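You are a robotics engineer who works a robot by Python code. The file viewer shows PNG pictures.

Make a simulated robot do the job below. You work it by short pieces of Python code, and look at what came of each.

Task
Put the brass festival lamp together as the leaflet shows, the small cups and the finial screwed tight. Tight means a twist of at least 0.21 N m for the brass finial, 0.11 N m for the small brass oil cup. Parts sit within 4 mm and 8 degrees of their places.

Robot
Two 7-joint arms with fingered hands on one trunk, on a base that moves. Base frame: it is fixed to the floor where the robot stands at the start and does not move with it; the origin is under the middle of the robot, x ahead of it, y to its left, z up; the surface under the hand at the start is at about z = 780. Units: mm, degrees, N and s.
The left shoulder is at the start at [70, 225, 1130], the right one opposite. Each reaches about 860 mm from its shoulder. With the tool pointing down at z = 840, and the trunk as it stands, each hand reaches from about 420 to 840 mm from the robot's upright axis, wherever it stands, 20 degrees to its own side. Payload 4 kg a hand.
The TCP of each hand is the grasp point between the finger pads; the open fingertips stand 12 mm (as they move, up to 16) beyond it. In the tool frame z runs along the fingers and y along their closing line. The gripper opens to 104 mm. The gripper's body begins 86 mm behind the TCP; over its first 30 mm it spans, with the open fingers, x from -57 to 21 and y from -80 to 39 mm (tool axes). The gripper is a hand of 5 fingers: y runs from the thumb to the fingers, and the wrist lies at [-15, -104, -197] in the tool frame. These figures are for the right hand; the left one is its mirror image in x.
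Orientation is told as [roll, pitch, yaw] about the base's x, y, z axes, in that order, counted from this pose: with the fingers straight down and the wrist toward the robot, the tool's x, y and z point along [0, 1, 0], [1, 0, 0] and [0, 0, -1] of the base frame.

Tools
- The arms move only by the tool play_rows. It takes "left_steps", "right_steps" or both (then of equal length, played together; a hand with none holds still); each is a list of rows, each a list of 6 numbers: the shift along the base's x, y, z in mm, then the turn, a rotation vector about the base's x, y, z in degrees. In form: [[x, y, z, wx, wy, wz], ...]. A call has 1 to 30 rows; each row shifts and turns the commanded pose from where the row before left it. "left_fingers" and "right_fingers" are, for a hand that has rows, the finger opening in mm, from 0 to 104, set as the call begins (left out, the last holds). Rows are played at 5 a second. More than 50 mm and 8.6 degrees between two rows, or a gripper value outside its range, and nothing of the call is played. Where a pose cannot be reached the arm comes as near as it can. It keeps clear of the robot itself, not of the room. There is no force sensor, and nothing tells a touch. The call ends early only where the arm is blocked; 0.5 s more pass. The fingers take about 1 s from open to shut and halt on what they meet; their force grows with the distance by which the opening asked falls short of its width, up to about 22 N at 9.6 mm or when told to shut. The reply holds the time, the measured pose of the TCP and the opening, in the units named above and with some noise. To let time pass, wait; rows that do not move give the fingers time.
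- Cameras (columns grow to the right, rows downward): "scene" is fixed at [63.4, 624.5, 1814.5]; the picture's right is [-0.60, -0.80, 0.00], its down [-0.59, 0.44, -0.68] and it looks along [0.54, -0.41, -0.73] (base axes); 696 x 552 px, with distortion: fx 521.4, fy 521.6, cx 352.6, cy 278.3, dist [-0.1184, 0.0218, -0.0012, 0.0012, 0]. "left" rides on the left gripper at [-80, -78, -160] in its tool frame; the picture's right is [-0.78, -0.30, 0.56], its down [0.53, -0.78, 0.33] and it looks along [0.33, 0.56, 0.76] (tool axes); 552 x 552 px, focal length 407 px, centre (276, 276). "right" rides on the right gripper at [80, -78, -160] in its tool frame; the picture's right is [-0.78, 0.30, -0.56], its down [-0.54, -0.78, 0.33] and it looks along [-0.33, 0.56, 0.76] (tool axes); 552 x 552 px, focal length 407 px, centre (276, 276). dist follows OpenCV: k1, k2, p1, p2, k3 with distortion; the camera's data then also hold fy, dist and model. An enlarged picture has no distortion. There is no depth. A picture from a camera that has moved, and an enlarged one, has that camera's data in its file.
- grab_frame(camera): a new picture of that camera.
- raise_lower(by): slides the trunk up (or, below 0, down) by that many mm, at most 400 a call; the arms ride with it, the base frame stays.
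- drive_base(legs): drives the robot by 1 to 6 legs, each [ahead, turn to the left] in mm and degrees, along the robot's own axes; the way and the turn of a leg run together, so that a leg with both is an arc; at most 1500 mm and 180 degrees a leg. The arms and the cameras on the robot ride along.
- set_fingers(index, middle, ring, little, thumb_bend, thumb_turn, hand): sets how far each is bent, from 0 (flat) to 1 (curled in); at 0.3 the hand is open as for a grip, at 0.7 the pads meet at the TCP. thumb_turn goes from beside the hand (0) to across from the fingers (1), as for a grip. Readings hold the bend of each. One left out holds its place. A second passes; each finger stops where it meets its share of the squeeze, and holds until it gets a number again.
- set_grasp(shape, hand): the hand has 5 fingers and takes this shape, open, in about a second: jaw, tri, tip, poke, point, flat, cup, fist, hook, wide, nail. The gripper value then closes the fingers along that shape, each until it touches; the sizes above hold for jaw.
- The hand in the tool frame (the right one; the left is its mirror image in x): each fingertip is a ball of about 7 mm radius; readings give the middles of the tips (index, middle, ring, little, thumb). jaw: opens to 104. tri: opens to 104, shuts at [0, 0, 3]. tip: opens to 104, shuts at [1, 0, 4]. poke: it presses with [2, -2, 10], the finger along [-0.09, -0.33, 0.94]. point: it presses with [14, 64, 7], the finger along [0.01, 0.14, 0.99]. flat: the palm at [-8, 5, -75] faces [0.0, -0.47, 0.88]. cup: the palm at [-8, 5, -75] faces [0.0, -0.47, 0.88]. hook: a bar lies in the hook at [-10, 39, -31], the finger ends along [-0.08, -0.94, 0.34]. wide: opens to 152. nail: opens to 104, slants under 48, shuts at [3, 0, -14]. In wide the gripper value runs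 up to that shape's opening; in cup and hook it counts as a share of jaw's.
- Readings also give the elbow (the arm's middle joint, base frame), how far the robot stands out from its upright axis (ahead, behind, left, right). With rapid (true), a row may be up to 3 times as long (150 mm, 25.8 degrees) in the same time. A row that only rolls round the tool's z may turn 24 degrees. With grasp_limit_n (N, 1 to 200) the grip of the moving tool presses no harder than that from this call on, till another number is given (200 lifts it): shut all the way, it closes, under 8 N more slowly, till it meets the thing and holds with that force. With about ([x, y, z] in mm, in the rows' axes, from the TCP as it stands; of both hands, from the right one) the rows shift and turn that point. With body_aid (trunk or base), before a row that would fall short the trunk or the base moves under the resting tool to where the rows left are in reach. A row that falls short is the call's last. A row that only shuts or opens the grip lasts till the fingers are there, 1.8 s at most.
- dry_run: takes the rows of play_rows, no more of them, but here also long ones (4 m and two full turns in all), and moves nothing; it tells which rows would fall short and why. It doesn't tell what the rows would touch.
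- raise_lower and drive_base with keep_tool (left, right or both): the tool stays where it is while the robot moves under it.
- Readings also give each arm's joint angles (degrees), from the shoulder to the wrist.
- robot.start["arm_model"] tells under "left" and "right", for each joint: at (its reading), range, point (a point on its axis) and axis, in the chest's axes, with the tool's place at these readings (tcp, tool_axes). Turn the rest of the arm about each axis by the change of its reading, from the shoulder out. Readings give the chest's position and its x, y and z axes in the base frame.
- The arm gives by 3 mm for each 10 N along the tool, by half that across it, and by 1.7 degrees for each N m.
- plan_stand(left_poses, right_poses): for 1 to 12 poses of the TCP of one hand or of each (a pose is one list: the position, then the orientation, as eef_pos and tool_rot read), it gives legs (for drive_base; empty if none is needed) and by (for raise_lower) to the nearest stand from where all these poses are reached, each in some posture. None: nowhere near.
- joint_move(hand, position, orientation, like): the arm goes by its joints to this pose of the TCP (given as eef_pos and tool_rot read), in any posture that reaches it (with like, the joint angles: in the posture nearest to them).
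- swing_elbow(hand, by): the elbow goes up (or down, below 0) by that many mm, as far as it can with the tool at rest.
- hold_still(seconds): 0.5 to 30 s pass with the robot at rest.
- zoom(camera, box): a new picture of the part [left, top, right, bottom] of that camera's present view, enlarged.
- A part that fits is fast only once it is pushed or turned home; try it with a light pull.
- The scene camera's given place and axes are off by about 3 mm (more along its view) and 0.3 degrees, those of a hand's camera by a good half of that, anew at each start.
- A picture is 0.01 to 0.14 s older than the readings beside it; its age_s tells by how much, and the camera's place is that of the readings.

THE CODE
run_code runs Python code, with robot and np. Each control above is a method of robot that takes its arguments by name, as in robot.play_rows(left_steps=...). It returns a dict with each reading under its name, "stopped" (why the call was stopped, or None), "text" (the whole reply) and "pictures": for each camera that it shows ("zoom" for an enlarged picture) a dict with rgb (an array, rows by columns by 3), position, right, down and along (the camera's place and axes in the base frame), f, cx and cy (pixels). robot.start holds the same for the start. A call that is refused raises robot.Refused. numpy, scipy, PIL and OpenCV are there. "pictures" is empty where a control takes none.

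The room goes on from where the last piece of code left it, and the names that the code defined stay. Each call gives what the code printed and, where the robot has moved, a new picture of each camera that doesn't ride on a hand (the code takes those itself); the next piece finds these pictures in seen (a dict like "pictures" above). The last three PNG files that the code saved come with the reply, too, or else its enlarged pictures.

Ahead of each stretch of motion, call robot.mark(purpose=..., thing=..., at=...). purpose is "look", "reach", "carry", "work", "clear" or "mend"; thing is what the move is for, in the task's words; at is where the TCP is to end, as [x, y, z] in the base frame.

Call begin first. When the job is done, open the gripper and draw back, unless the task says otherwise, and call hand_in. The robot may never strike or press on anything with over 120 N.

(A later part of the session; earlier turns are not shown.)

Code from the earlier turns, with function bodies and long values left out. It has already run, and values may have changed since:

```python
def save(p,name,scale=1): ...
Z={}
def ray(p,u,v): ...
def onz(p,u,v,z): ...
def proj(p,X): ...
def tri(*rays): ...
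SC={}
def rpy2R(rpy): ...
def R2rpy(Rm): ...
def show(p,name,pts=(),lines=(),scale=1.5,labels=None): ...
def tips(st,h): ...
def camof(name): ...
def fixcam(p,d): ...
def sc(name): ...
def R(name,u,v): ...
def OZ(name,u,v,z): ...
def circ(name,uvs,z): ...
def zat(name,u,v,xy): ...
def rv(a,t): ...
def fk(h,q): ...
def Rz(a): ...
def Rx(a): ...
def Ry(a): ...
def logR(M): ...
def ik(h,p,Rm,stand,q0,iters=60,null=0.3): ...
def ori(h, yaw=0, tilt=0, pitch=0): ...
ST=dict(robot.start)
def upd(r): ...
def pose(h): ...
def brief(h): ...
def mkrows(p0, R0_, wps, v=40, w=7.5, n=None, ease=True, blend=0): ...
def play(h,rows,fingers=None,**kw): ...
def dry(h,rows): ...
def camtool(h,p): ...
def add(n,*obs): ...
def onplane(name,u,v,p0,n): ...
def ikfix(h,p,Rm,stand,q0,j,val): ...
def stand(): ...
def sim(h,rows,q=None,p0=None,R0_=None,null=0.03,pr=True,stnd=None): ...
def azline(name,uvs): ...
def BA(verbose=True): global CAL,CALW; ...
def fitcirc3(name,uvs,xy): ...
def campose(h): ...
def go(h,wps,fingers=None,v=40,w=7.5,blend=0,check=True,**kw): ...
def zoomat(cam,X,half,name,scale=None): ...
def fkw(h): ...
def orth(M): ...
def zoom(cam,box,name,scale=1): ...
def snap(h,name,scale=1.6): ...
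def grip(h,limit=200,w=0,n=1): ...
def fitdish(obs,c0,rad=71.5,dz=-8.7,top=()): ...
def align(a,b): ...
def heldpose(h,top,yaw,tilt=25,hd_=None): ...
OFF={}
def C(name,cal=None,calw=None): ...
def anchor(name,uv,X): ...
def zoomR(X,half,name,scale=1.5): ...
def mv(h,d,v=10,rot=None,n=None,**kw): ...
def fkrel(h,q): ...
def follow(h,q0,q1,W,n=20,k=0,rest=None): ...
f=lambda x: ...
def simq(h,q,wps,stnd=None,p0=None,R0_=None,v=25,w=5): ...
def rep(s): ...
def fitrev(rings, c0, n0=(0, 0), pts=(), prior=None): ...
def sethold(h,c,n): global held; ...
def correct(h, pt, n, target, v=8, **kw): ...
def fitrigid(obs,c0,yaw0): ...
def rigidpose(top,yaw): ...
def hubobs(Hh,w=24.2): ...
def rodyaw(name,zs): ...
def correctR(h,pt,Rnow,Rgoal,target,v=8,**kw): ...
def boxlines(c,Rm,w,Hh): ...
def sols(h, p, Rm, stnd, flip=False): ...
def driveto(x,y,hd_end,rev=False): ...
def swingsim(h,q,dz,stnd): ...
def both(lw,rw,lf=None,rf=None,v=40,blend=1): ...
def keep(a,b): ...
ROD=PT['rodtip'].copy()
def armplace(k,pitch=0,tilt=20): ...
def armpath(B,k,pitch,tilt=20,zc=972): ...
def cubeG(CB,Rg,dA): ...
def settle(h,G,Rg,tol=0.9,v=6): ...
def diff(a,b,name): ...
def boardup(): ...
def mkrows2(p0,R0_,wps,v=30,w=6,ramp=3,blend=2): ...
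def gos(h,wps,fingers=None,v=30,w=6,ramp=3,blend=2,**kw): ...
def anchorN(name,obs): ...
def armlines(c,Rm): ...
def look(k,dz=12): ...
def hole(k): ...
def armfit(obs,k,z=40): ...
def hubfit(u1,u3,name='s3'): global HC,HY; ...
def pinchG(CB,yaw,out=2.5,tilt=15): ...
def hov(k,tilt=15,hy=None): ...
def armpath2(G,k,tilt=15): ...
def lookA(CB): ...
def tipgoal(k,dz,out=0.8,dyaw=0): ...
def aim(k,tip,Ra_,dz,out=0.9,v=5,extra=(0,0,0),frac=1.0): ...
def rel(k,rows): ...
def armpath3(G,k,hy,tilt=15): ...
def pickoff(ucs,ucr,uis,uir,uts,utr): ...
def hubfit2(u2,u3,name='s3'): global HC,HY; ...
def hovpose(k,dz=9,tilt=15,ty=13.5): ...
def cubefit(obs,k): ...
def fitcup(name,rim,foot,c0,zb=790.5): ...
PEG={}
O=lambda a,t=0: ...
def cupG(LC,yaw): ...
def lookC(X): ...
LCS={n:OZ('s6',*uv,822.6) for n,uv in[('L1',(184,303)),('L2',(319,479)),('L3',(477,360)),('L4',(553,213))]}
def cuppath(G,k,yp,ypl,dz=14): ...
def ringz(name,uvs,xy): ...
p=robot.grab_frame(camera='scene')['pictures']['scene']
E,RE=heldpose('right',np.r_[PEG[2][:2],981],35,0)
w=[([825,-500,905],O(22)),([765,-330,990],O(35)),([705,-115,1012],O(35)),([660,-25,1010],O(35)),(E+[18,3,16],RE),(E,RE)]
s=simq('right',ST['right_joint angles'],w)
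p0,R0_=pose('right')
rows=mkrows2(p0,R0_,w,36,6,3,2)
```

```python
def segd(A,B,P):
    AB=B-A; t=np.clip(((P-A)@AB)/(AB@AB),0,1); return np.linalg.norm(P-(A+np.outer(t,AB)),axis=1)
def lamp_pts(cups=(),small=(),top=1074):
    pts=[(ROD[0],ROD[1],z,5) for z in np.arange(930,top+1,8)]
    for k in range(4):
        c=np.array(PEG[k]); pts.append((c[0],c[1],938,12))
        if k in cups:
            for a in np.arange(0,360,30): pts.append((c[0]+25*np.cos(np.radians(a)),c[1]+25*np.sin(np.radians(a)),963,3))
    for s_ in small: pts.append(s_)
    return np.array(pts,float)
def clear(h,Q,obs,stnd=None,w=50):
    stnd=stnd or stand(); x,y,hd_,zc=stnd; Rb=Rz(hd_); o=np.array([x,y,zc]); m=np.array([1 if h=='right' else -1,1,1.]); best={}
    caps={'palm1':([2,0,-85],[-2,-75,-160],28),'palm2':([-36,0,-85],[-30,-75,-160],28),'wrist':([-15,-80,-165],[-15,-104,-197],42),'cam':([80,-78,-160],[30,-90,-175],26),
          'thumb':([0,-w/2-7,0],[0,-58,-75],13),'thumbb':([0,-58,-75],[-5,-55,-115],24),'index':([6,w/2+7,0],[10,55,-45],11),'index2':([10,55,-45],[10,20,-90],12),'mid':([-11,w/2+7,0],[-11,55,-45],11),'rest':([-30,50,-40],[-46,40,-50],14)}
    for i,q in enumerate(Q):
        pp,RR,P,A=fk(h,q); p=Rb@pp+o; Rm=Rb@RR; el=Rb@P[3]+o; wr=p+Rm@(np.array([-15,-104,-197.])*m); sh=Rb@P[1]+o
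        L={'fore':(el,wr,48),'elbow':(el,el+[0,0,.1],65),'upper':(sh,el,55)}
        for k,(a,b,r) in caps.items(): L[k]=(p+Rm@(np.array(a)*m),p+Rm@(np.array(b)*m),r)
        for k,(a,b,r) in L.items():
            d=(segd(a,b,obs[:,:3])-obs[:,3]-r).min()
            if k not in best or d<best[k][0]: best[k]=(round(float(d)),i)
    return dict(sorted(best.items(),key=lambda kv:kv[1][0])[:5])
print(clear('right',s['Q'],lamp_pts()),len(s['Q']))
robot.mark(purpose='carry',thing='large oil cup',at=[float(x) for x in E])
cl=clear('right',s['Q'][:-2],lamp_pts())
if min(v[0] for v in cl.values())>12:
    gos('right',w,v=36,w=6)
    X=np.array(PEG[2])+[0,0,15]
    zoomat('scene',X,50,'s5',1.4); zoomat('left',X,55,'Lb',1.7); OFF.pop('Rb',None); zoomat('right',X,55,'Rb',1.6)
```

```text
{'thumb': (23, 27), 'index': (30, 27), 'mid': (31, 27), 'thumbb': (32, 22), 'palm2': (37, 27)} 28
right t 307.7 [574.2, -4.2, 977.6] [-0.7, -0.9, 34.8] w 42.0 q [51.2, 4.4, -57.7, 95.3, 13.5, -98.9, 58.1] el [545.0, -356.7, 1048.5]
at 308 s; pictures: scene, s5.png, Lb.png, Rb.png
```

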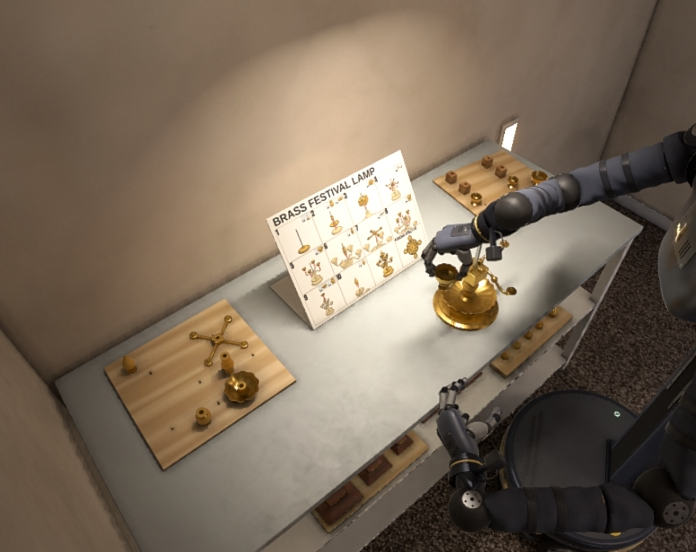

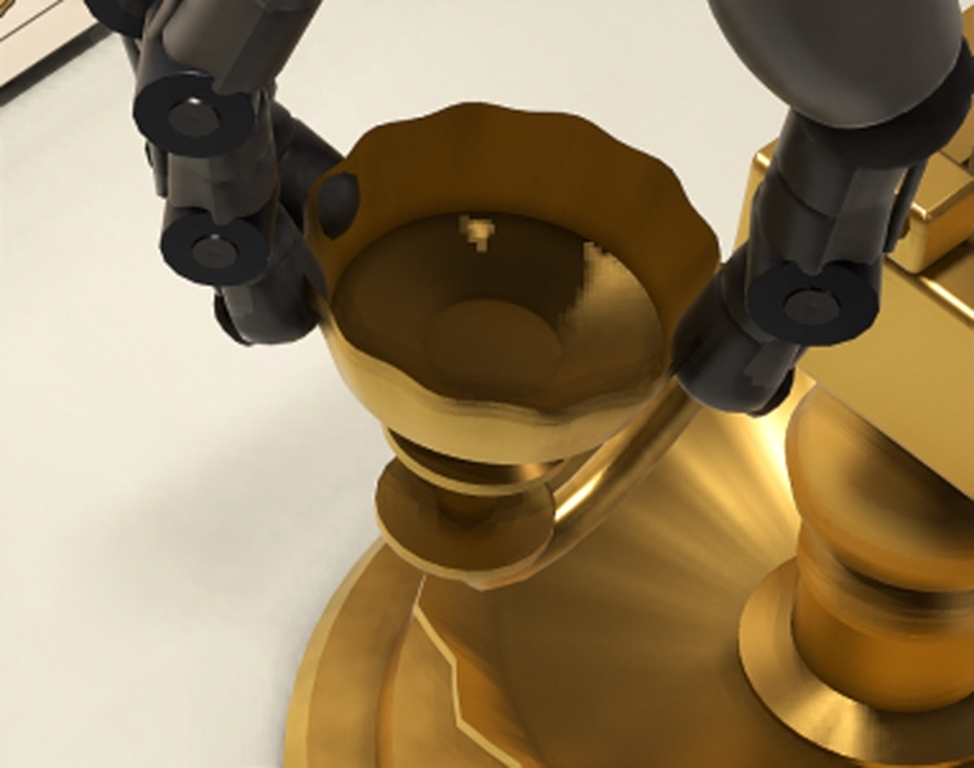

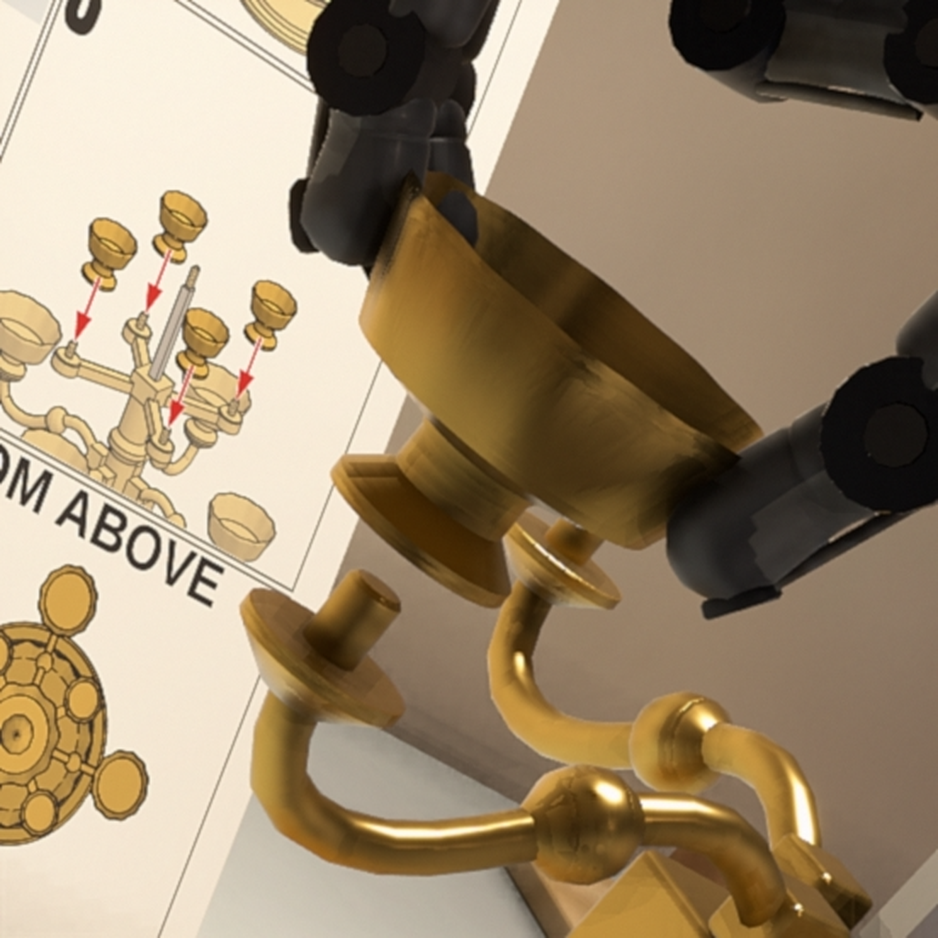

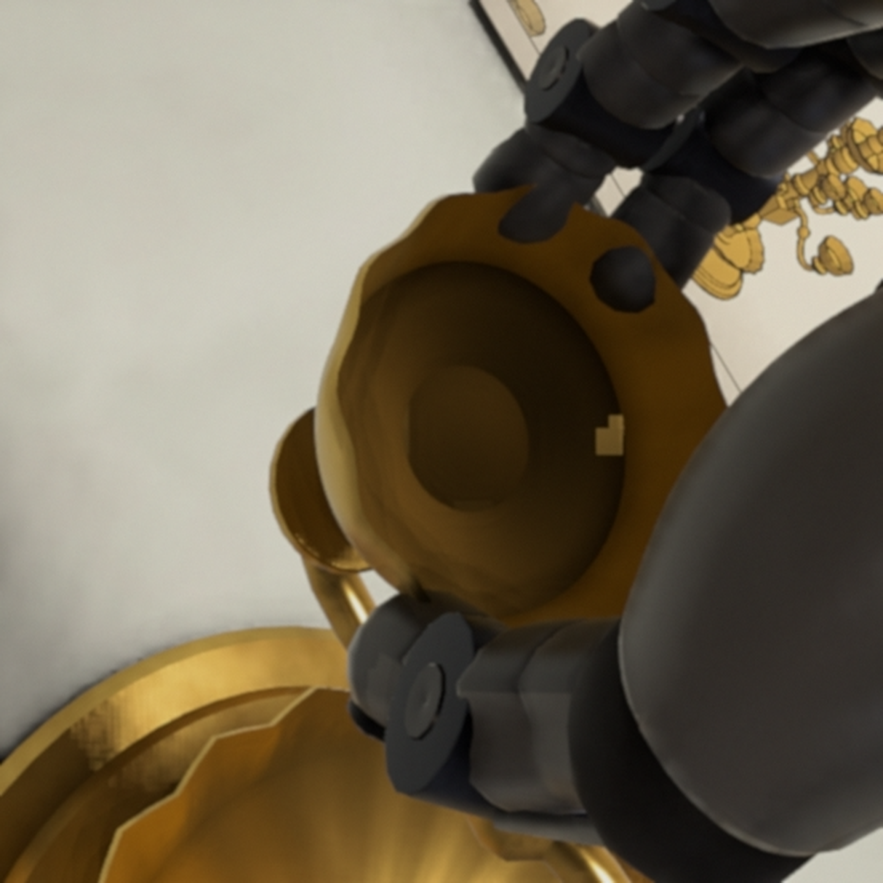

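```python
OFF['s5']=np.array([0,-0.3,0.2])
print('peg proj s5',proj(C('s5'),np.array(PEG[2]))*1.4,'disc',proj(C('s5'),np.r_[PEG[2][:2],934.3])*1.4)
print(circ('s5',[(376,497),(390,463),(555,512),(535,555),(470,572),(405,548)],934.3))
anchorN('Lb',[((374,591),PEG[2])])
print('disc in Lb',proj(C('Lb'),np.r_[PEG[2][:2],934.0])*1.7)
print('disc in Rb',circ('Rb',[(313,409),(285,437),(271,485),(280,525),(305,556),(335,569)],934.3))
c,n=fitrev([('s5',[(333,305),(370,245),(490,211),(590,243),(664,335)],42.2,-14.4),('s5',[(428,340),(492,300),(561,347),(497,388)],17.9,-18.4),
 ('s5',[(385,432),(420,476),(480,497),(545,482)],26.1,-32.1)],[572,-6,981],pts=[('Lb',(415.5,542.5),-32.1)])
print('foot',c-32.1*n)
```

```text
peg proj s5 [476.19 456.19] disc [467.65 502.17]
(array([569.17,  -5.33, 934.3 ]), np.float64(23.7), array([ 0. ,  0.1, -0.1,  0.2,  0. , -0.1]))
Lb off [1.6 1.  3.4] spread 0.0
disc in Lb [323.7  652.36]
disc in Rb (array([570.11,  -6.75, 934.3 ]), np.float64(22.4), array([ 0.1, -0.2,  0. ,  0.1,  0. , -0.1]))
top [570.87  -6.15 983.04] axis [ 0.07 -0.03  1.  ] lean 4.2 res [-0.1 -0.3 -0.5  0.3 -0.3  0.4  0.   0.3  0.8 -0.2 -0.5 -0.8 -0.  -0.3 -0.1]
foot [568.67  -5.29 951.03]
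at 308 s; pictures: none, as the robot has not moved
```

```python
OFF['Rb']=np.array([569.2,-5.4,0])-np.array([570.11,-6.75,0])
c,n=fitrev([('s5',[(333,305),(370,245),(490,211),(590,243),(664,335)],42.2,-14.4),('s5',[(428,340),(492,300),(561,347),(497,388)],17.9,-18.4),
 ('s5',[(385,432),(420,476),(480,497),(545,482)],26.1,-32.1),
 ('Rb',[(362,303),(460,261),(570,308),(625,440),(590,550),(530,610)],42.2,-14.4),('Rb',[(409,430),(465,366),(529,440),(475,510)],17.9,-18.4)],[572,-6,981],pts=[('Lb',(415.5,542.5),-32.1),('Lb',(596,305),0)])
print('foot',c-32.1*n)
def ringl(c,n,dia,dz):
    e1=np.cross(n,[1,0,0]); e1/=np.linalg.norm(e1); e2=np.cross(n,e1); th=np.linspace(0,2*np.pi,61); return c+n*dz+dia/2*(np.outer(np.cos(th),e1)+np.outer(np.sin(th),e2))
for nm in ['Lb','s5']:
    show(C(nm),nm+'o',pts=[PEG[2],c-32.1*n],lines=[ringl(c,n,54.3,0),ringl(c,n,26.1,-32.1),ringl(c,n,42.1,-17),ringl(np.array([569.2,-5.4,934.3]),np.array([0,0,1.]),23.7,0)],scale=sc(nm))
```

```text
top [570.11  -4.83 984.07] axis [ 0.05 -0.01  1.  ] lean 3.0 res [ 0.2  0.  -0.2  0.4 -0.6  0.7  0.1  0.   1.   0.1 -0.4 -0.7 -0.2 -0.8 -0.3 -1.1 -0.8  0.9  0.1  0.9 -0.3 -0.7  0.6  0.  -1.7 -0.5  0.2]
foot [568.47  -4.57 952.01]
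at 308 s; pictures: Lbo.png, s5o.png
```

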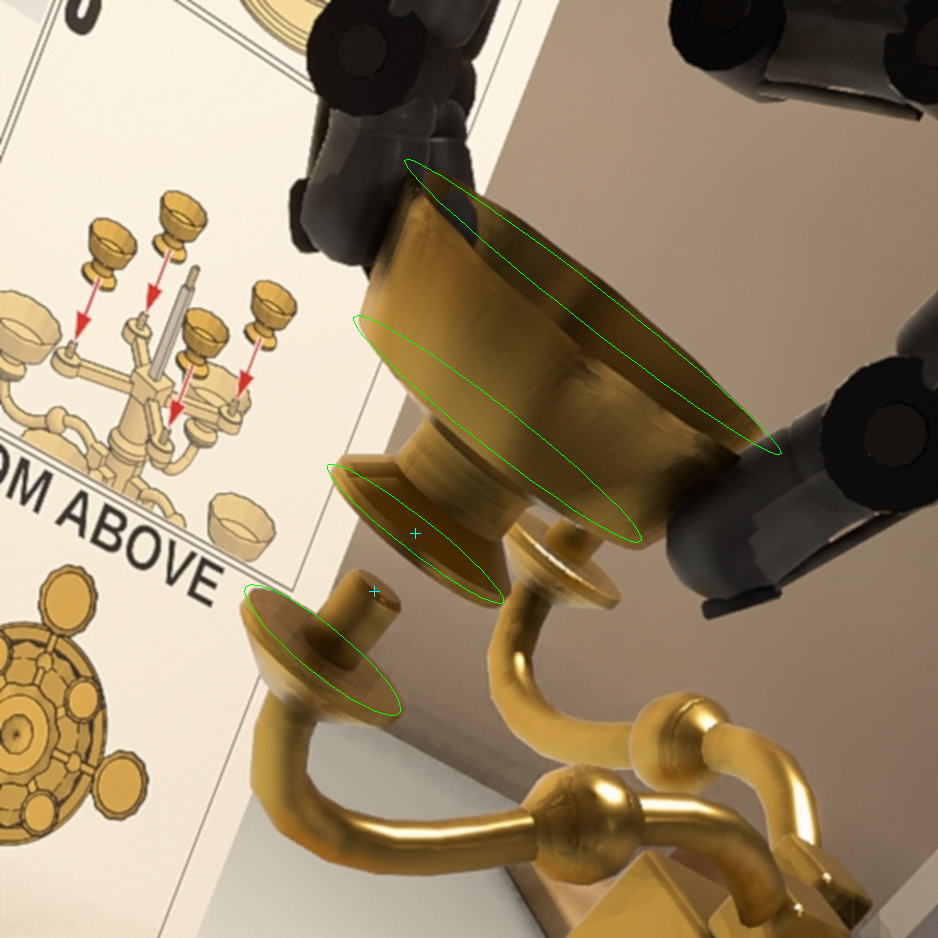

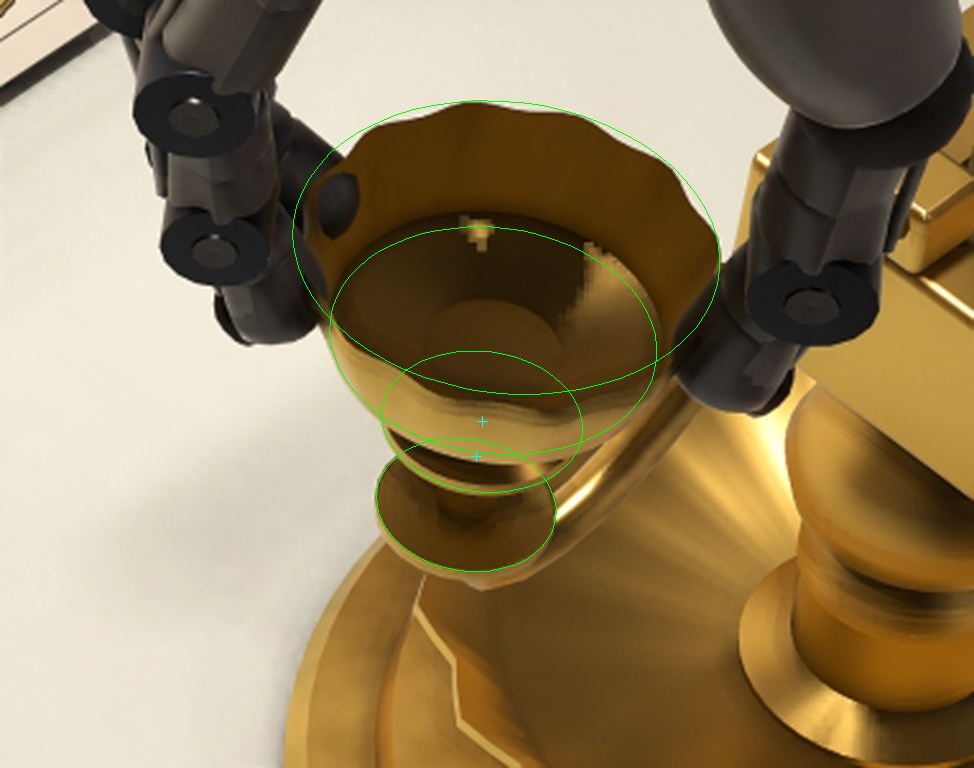

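```python
P,_=pose('right')
robot.mark(purpose='carry',thing='large oil cup',at=[float(P[0]+.7),float(P[1]-.4),960.5])
r=play('right',[[0.5,-0.3,-3,0,0,0],[0.2,-0.1,-4,0,0,0],[0,0,-3,0,0,0],[0,0,-3,0,0,0]]); brief('right')
X=np.array(PEG[2])+[0,0,8]
zoomat('scene',X,50,'s5',1.2); zoomat('left',X,50,'Lb',1.5)
```

```text
right t 308.8 [572.3, -4.9, 965.1] [-1.2, -1.0, 34.7] w 42.2 q [50.2, 4.5, -58.7, 94.5, 12.4, -97.5, 58.3] el [542.6, -359.2, 1044.4]
at 309 s; pictures: scene, s5.png, Lb.png
```

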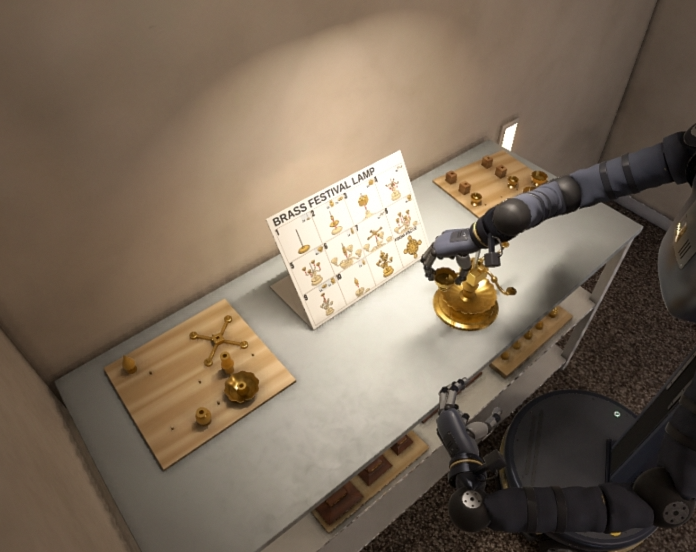

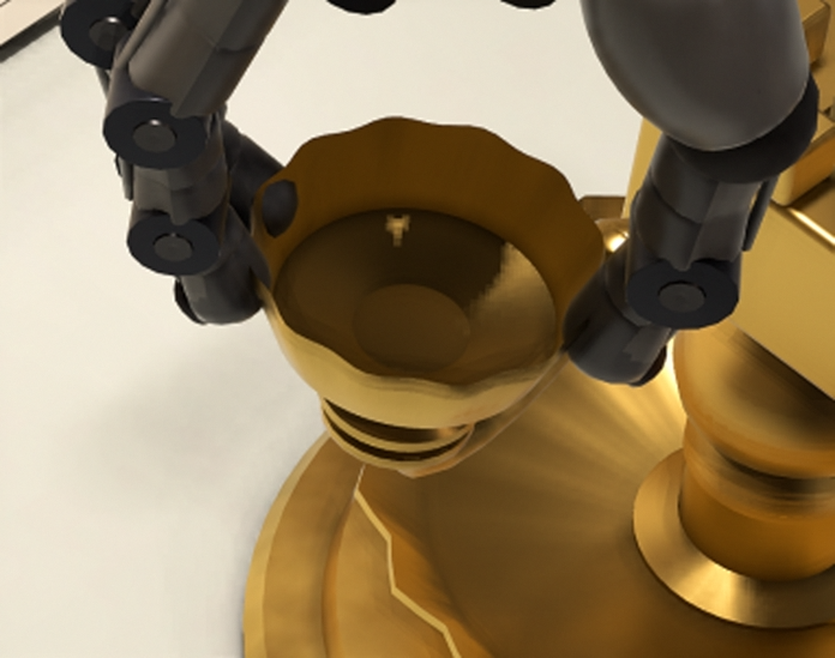

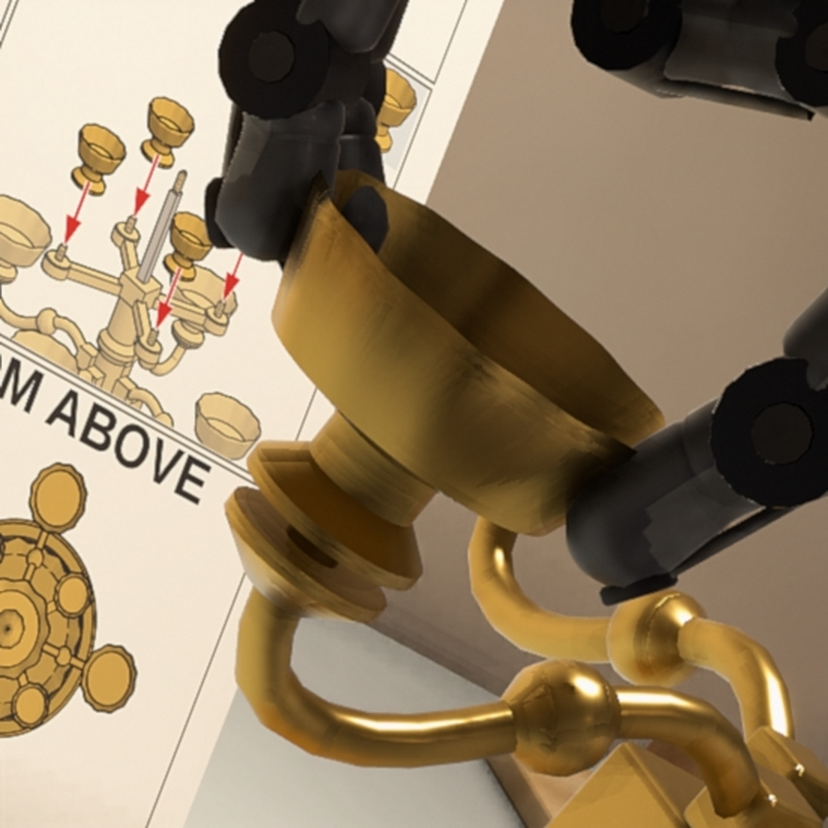

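```python
r=play('right',[[0,0,-3,0,0,0],[0,0,-2.5,0,0,0]]); brief('right')
zoomat('left',X,50,'Lb',1.5)
```

```text
right t 309.4 [573.6, -3.6, 959.2] [-1.2, -1.2, 34.7] w 42.2 q [49.8, 4.6, -58.9, 94.2, 12.1, -96.8, 58.5] el [542.9, -360.1, 1043.0]
at 309 s; pictures: scene, Lb.png
```

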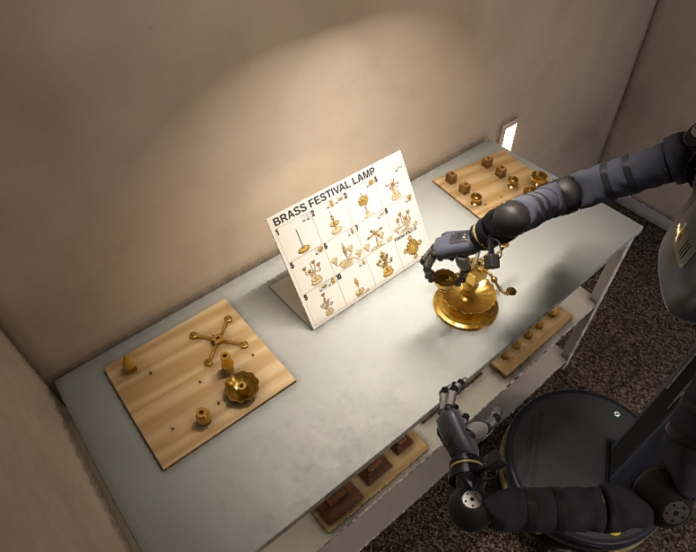

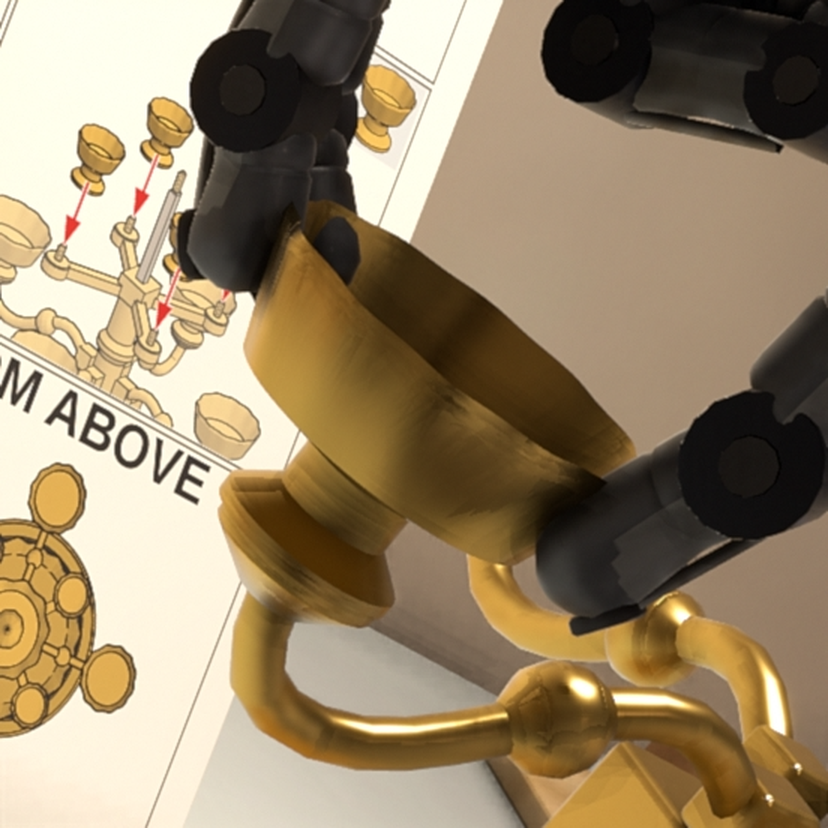

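```python
print(LCS)
G4,RG=cupG(np.array([792.0,-664.6,822.6]),20); print(G4)
P,Rm=pose('right')
w=[(P+[0,0,34],Rm),([660,-25,1015],O(35)),([712,-115,1018],O(35)),([775,-340,990],O(28)),(G4+[0,30,75],O(20)),(G4+[0,0,28],RG)]
s=simq('right',ST['right_joint angles'],w); print(rep(s),clear('right',s['Q'],lamp_pts(),w=74))
rows=mkrows2(P,Rm,w,40,6,3,2); print(len(rows),dry('right',rows))
```

```text
{'L1': array([ 835.68, -520.64,  822.6 ]), 'L2': array([ 742.51, -484.05,  822.6 ]), 'L3': array([ 752.9 , -576.78,  822.6 ]), 'L4': array([ 792.03, -664.57,  822.6 ])}
[ 793.2 -666.1  820.1]
q [-43.  60.  33.  90.  70. -40.  -3.] margins [ 21.  27.  88.  29.  94.  15. 114.] err 2 minJ6 40 el_end [ 409. -791. 1124.] ymax -353 zmin 1053 {'thumb': (20, 0), 'index': (30, 0), 'mid': (30, 0), 'palm2': (34, 0), 'thumbb': (35, 6)}
24 every row is in reach
at 309 s; pictures: scene
```

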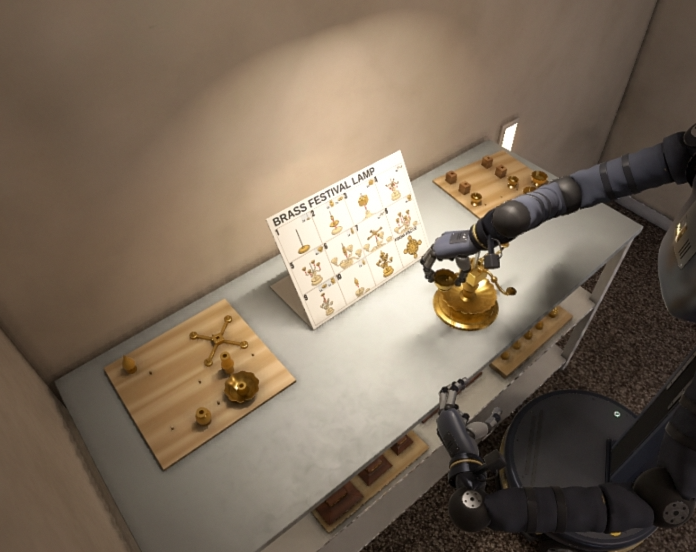

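```python
Z['sc']=robot.grab_frame(camera='scene')['pictures']['scene']; SC['sc']=1.6
print(OZ('sc',945,303,0),OZ('sc',1040,345,0), OZ('sc',1028,365,780))
```

```text
[ 1132.62 -1875.46     0.  ] [  788.14 -1956.62     0.  ] [ 458.58 -772.76  780.  ]
at 309 s; pictures: none, as the robot has not moved
```

```python
robot.mark(purpose='clear',thing='large oil cup',at=[float(x) for x in P+[0,0,34]])
play('right',[[0]*6],fingers=74)
robot.mark(purpose='reach',thing='large oil cup',at=[float(x) for x in G4])
gos('right',w,v=40,w=6)
OFF.pop('Rb',None)
zoomat('left',np.array(PEG[2])+[0,0,8],50,'Lb',1.3); zoomat('scene',G4,65,'s5',1.4); zoomat('right',G4,62,'Rb',1.6)
```

```text
right t 317.0 [791.2, -667.7, 849.1] [0.3, 0.0, 20.4] w 72.8 q [4.6, 100.1, -59.0, 90.2, 43.8, 0.4, 62.8] el [514.0, -766.3, 1291.9]
at 317 s; pictures: scene, Lb.png, s5.png, Rb.png
```

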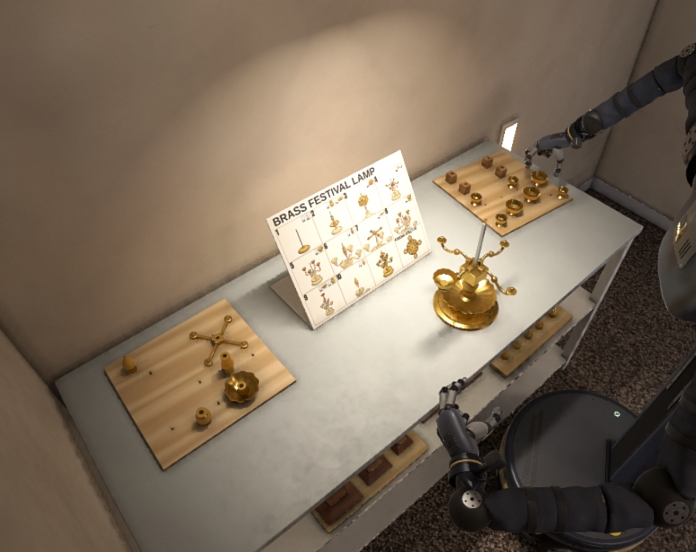

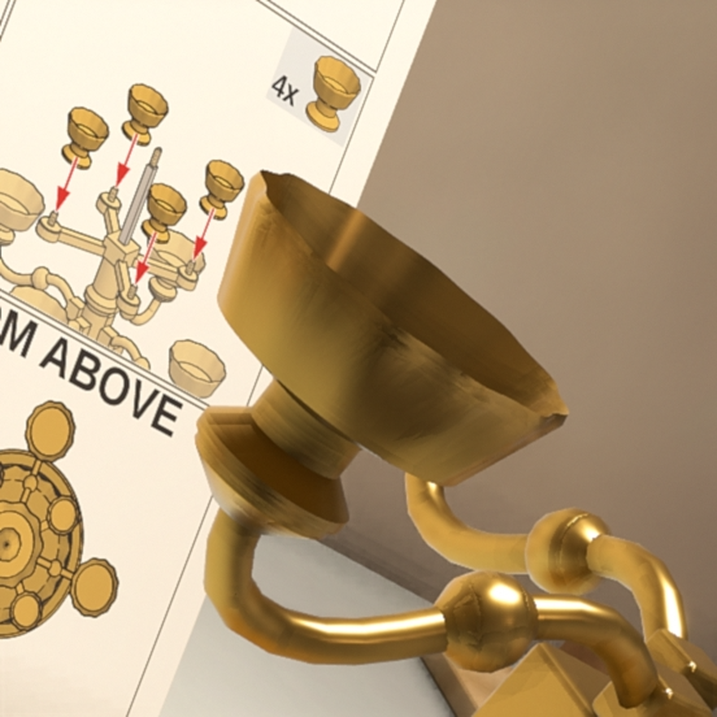

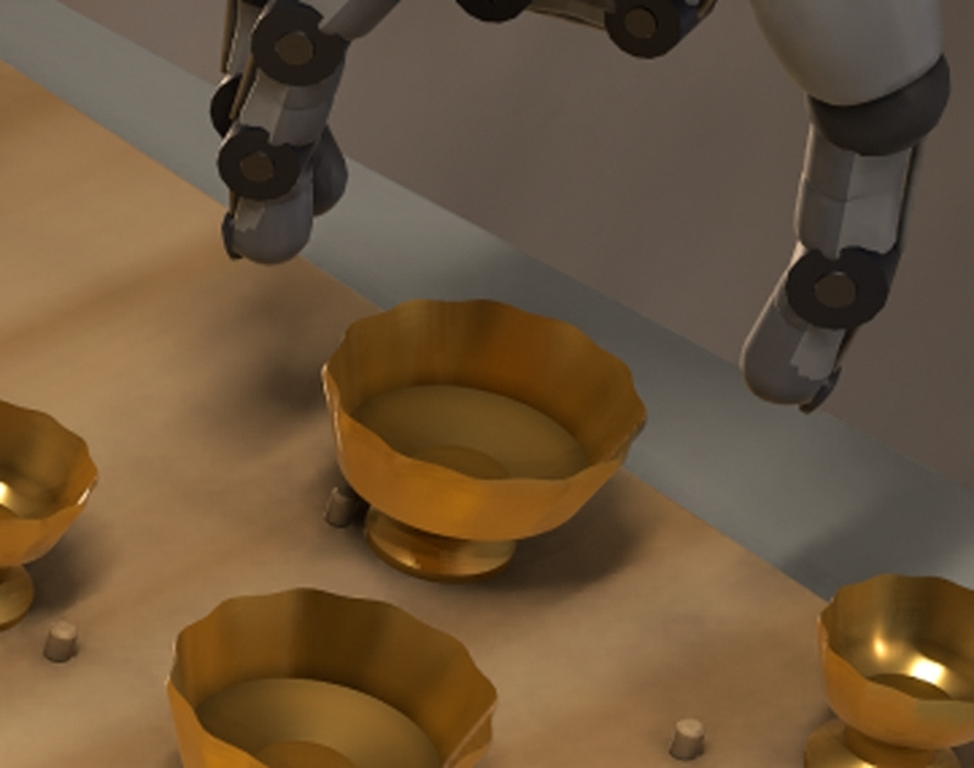

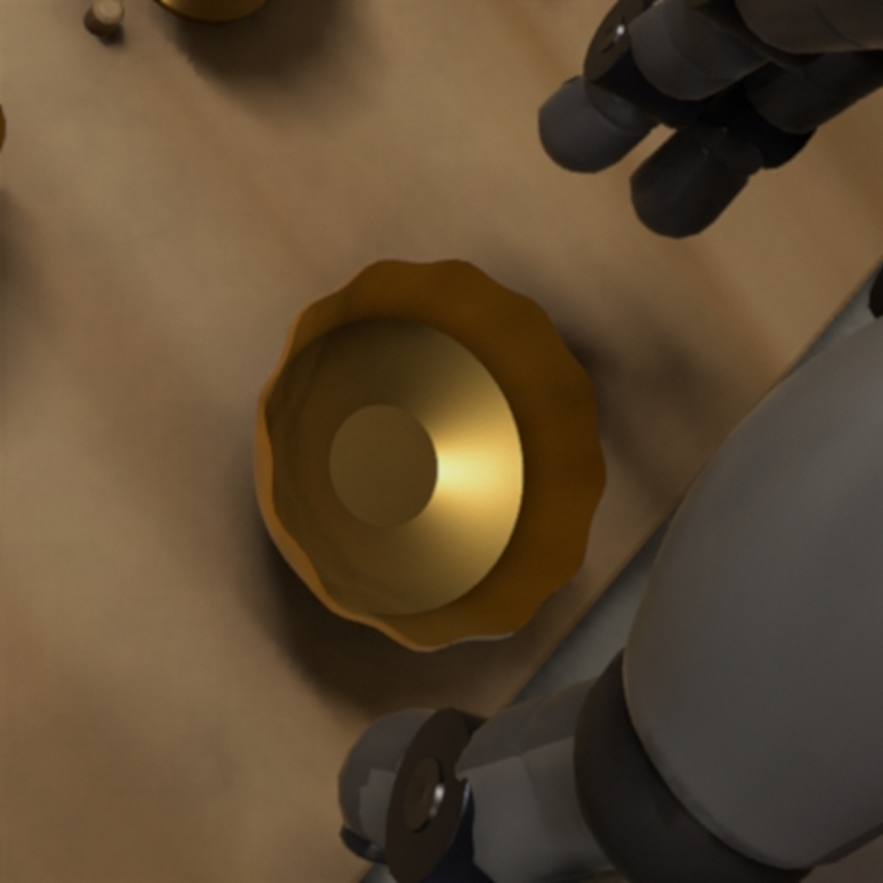

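```python
print(circ('Rb',[(330,465),(384,404),(438,468),(385,527)],822.6-18.4))
print(circ('Rb',[(310,343),(385,318),(470,358),(523,470),(485,575),(400,613)],822.6-14.4))
OFF.pop('s5',None)
print(circ('s5',[(323,372),(352,322),(420,299),(490,300),(570,322),(628,368),(647,415),(620,458),(545,480),(470,480),(400,455),(345,412)],822.6))
P,Rm=pose('right'); G=np.array([792.5,-665.5,819.7])
print(dry('right',mkrows(P,Rm,[(G,O(20))],v=10)))
print(dry('right',mkrows(P,Rm,[(G,O(20))]+cuppath(G,1,20,60),v=40)))
```

```text
(array([ 791.6 , -666.49,  804.2 ]), np.float64(18.1), array([-0.1,  0.1, -0.1,  0.1]))
(array([ 791.31, -666.55,  808.2 ]), np.float64(43.0), array([ 0.1,  0.1, -0.5,  0.3,  0.1, -0.2]))
(array([ 791.96, -664.78,  822.6 ]), np.float64(54.6), array([ 0.4, -0.1, -0.3, -0.2,  0.5, -0.2,  0.1,  0. , -0.6,  0.5, -0. , -0.3]))
every row is in reach
every row is in reach
at 317 s; pictures: scene
```

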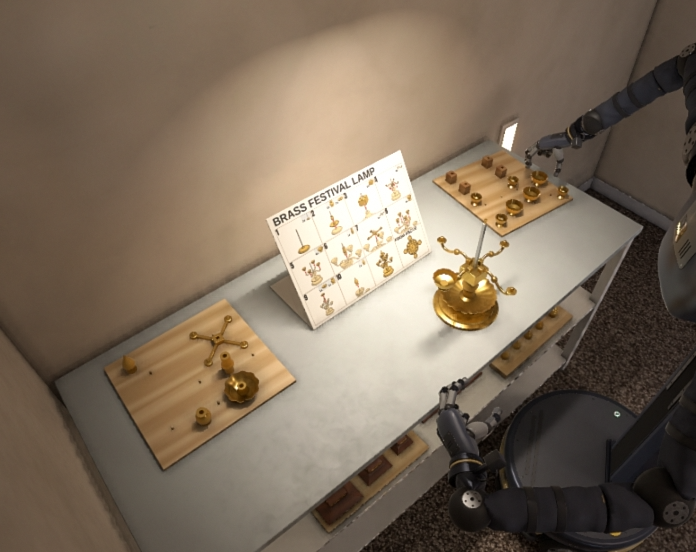

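```python
G=np.array([792.6,-666.2,819.7])
robot.mark(purpose='reach',thing='large oil cup',at=[float(x) for x in G])
r=go('right',[(G,O(20))],v=10)
P,Rm=pose('right')
if np.linalg.norm(P-G)<3:
    grip('right',12)
    zoomat('scene',G,65,'s5',1.2); zoomat('right',G,62,'Rb',1.6)
```

```text
right t 318.3 [793.9, -664.5, 820.5] [-0.1, 0.2, 19.9] w 72.8 q [10.4, 94.8, -63.7, 86.7, 41.9, -1.3, 61.7] el [516.2, -767.3, 1258.3]
right t 319.8 [794.2, -664.7, 820.8] [-0.2, 0.2, 19.9] w 45.7 q [10.4, 94.9, -63.7, 86.7, 41.9, -1.3, 61.7] el [516.2, -767.3, 1258.3]
[[8.5, 29.0, 3.8], [-9.8, 29.1, 4.4], [-25.1, -7.3, -56.2], [-36.0, -7.8, -61.6], [0.1, -32.3, 2.6]] [0.53, 0.53, 0.95, 0.97, 0.51, 1.0]
at 320 s; pictures: scene, s5.png, Rb.png
```

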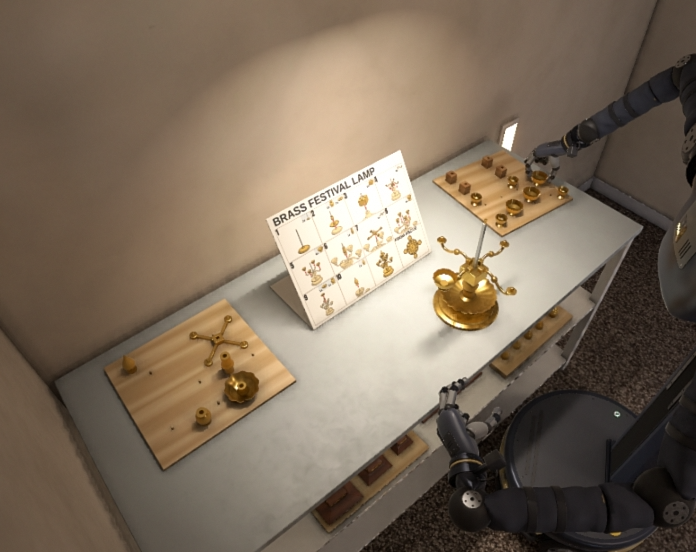

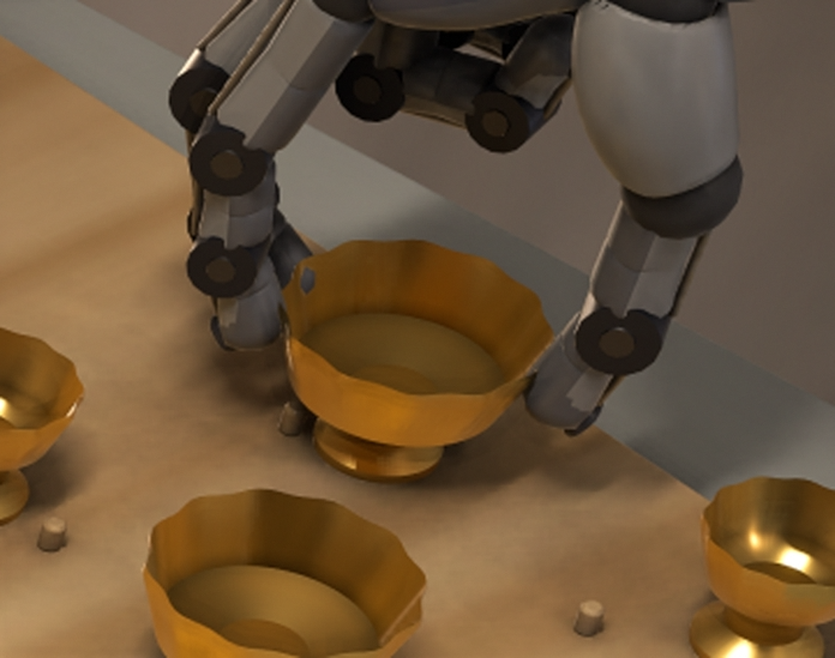

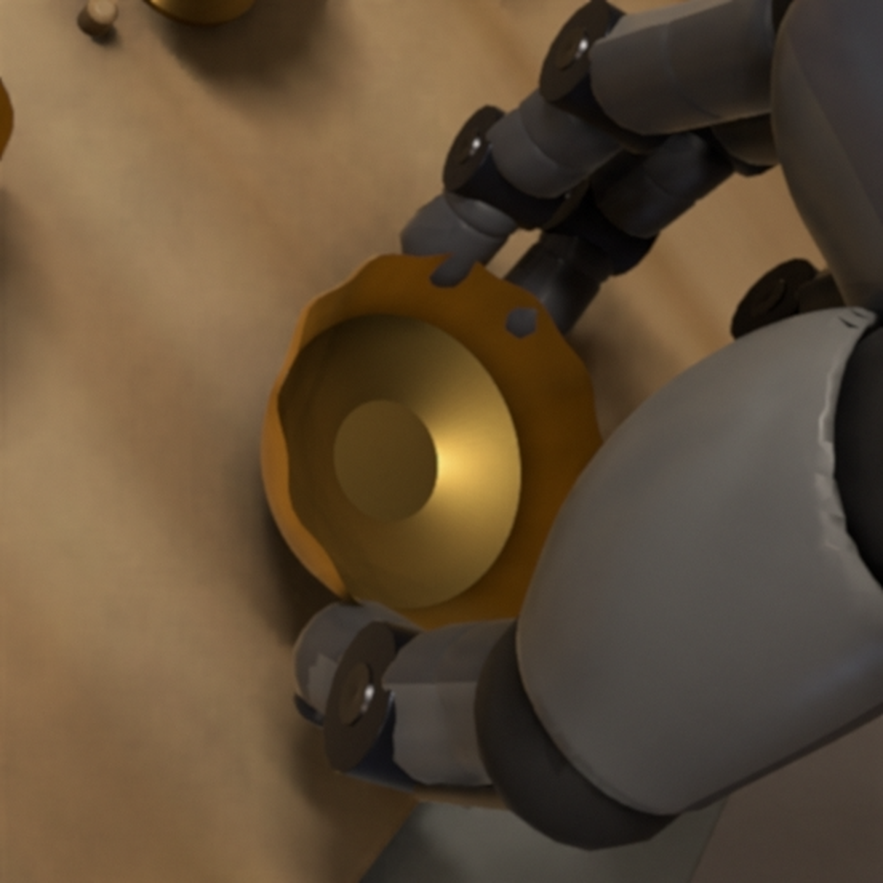

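```python
sethold('right',np.array([791.9,-665.2,822.6]),np.array([0,0,1.]))
P,Rm=pose('right')
for yp in (40,50,60,70):
    E,RE=heldpose('right',np.r_[PEG[1][:2],980.5],yp,0)
    w=[(P+[0,0,45],Rm),([780,-520,930],O(28)),([745,-290,990],O(yp-8)),(E+[10,-30,14],RE),(E,RE)]
    s=simq('right',ST['right_joint angles'],w+[(E-[0,0,17],RE)]); rows=mkrows2(P,Rm,w,38,6,3,2)
    print(yp,rep(s),clear('right',s['Q'],lamp_pts(cups=[2]),w=70),len(rows),dry('right',rows))
```

```text
in tool {'c': array([ 0.31, -2.34, -1.79]), 'n': array([-0., -0., -1.])} angle to tool axis 0.3
40 q [ 45.  25. -46. 101.  26. -87.  41.] margins [ 57.  41.  83.  27. 110.  25. 110.] err 0 minJ6 0 el_end [ 581. -474. 1045.] ymax -474 zmin 1045 {'cam': (20, 27), 'thumb': (21, 27), 'index': (28, 27), 'mid': (28, 27), 'thumbb': (45, 27)} 20 every row is in reach
50 q [ 47.  28. -48. 101.  34. -81.  33.] margins [ 50.  41.  83.  28. 107.  31. 110.] err 7 minJ6 0 el_end [ 592. -489. 1057.] ymax -489 zmin 1057 {'cam': (17, 27), 'thumb': (21, 27), 'index': (28, 27), 'mid': (28, 27), 'thumbb': (54, 27)} 20 every row is in reach
60 q [-68. 152.  43.  99.  62. -27.  68.] margins [ -2.  -5.  83.  30.  96.  81. 104.] err 0 minJ6 0 el_end [ 636. -455. 1345.] ymax -455 zmin 1275 {'cam': (21, 27), 'thumb': (21, 27), 'index': (28, 27), 'mid': (28, 27), 'rest': (62, 27)} 20 every row is in reach
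70 q [-65. 156.  35.  97.  75. -15.  51.] margins [  1.  -9.  83.  31.  76.  88. 110.] err 0 minJ6 0 el_end [ 628. -442. 1364.] ymax -442 zmin 1285 {'thumb': (21, 27), 'index': (28, 27), 'mid': (28, 27), 'cam': (31, 27), 'rest': (62, 27)} 20 every row is in reach
at 320 s; pictures: scene
```

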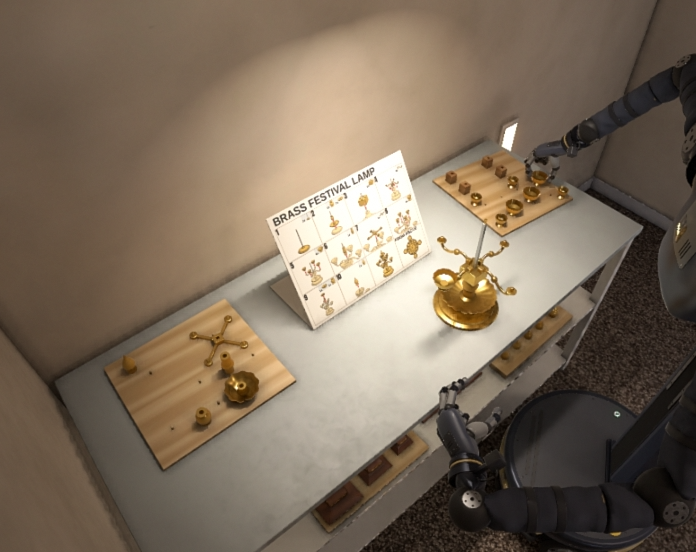

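```python
yp=55
E,RE=heldpose('right',np.r_[PEG[1][:2],980.5],yp,0)
w=[(P+[0,4,42],Rm),([775,-540,930],O(20)),([745,-300,990],O(38)),(E+[10,-30,14],RE),(E,RE)]
s=simq('right',ST['right_joint angles'],w+[(E-[0,0,17],RE)]); rows=mkrows2(P,Rm,w,38,6,3,2)
print(yp,rep(s),clear('right',s['Q'],lamp_pts(cups=[2]),w=70),len(rows),dry('right',rows)); print(s['Q'][:12].round())
```

```text
55 q [ 49.  30. -49. 100.  38. -78.  29.] margins [ 68.  43.  83.  26. 112.  34. 108.] err 0 minJ6 1 el_end [ 597. -495. 1065.] ymax -495 zmin 1065 {'cam': (18, 27), 'thumb': (21, 27), 'index': (28, 27), 'mid': (28, 27), 'palm1': (59, 27)} 20 every row is in reach
[[ 10.  95. -64.  87.  42.  -1.  62.]
 [  4.  99. -58.  90.  45.  -1.  61.]
 [  2. 102. -55.  93.  47.  -2.  62.]
 [  6. 103. -56.  97.  46.  -6.  62.]
 [  9. 104. -55. 101.  46. -11.  63.]
 [ 10. 104. -54. 105.  46. -15.  63.]
 [ 11. 104. -51. 108.  46. -19.  64.]
 [ 12. 104. -49. 111.  47. -24.  64.]
 [ 12. 103. -45. 113.  48. -28.  63.]
 [ 11. 100. -41. 115.  50. -32.  60.]
 [ 12.  97. -38. 116.  51. -37.  57.]
 [ 12.  93. -34. 117.  52. -42.  54.]]
at 320 s; pictures: scene
```

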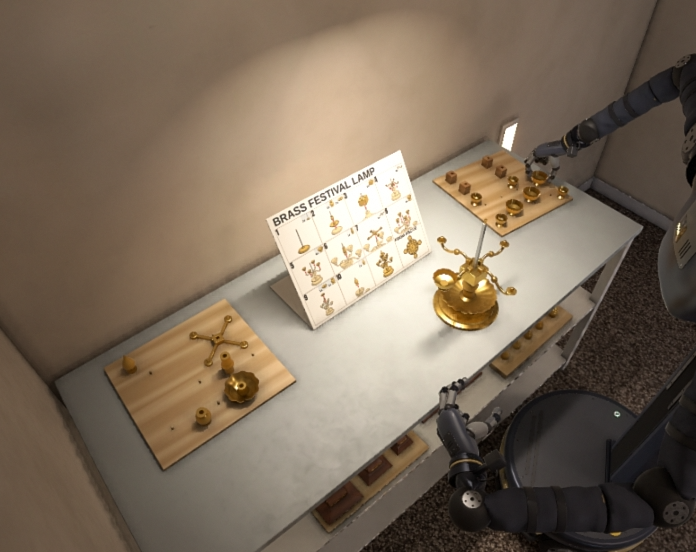

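```python
yp=64
E,RE=heldpose('right',np.r_[PEG[1][:2],980.5],yp,0)
w=[(P+[0,4,42],Rm),([775,-540,930],O(20)),([745,-300,990],O(42)),(E+[10,-30,14],RE),(E,RE)]
s=simq('right',ST['right_joint angles'],w+[(E-[0,0,17],RE)]); print(rep(s),clear('right',s['Q'],lamp_pts(cups=[2]),w=70))
robot.mark(purpose='carry',thing='large oil cup',at=[float(x) for x in E])
if s['mg'].min()>10:
    gos('right',w,v=36,w=6)
    X=np.array(PEG[1])+[0,0,15]
    for n_ in('s5','Lb','Rb'): OFF.pop(n_,None)
    zoomat('scene',X,50,'s5',1.4); zoomat('left',X,55,'Lb',1.7); zoomat('right',X,55,'Rb',1.6)
```

```text
q [ 49.  31. -48.  98.  45. -74.  18.] margins [ 68.  43.  83.  27. 111.  38. 108.] err 0 minJ6 1 el_end [ 599. -500. 1068.] ymax -500 zmin 1068 {'thumb': (21, 27), 'cam': (24, 27), 'index': (28, 27), 'mid': (28, 27), 'rest': (62, 27)}
right t 324.5 [687.8, -109.6, 976.6] [-0.1, 0.0, 63.9] w 43.2 q [50.9, 31.7, -48.7, 99.0, 46.3, -75.1, 19.3] el [604.8, -504.6, 1076.7]
at 324 s; pictures: scene, s5.png, Lb.png, Rb.png
```

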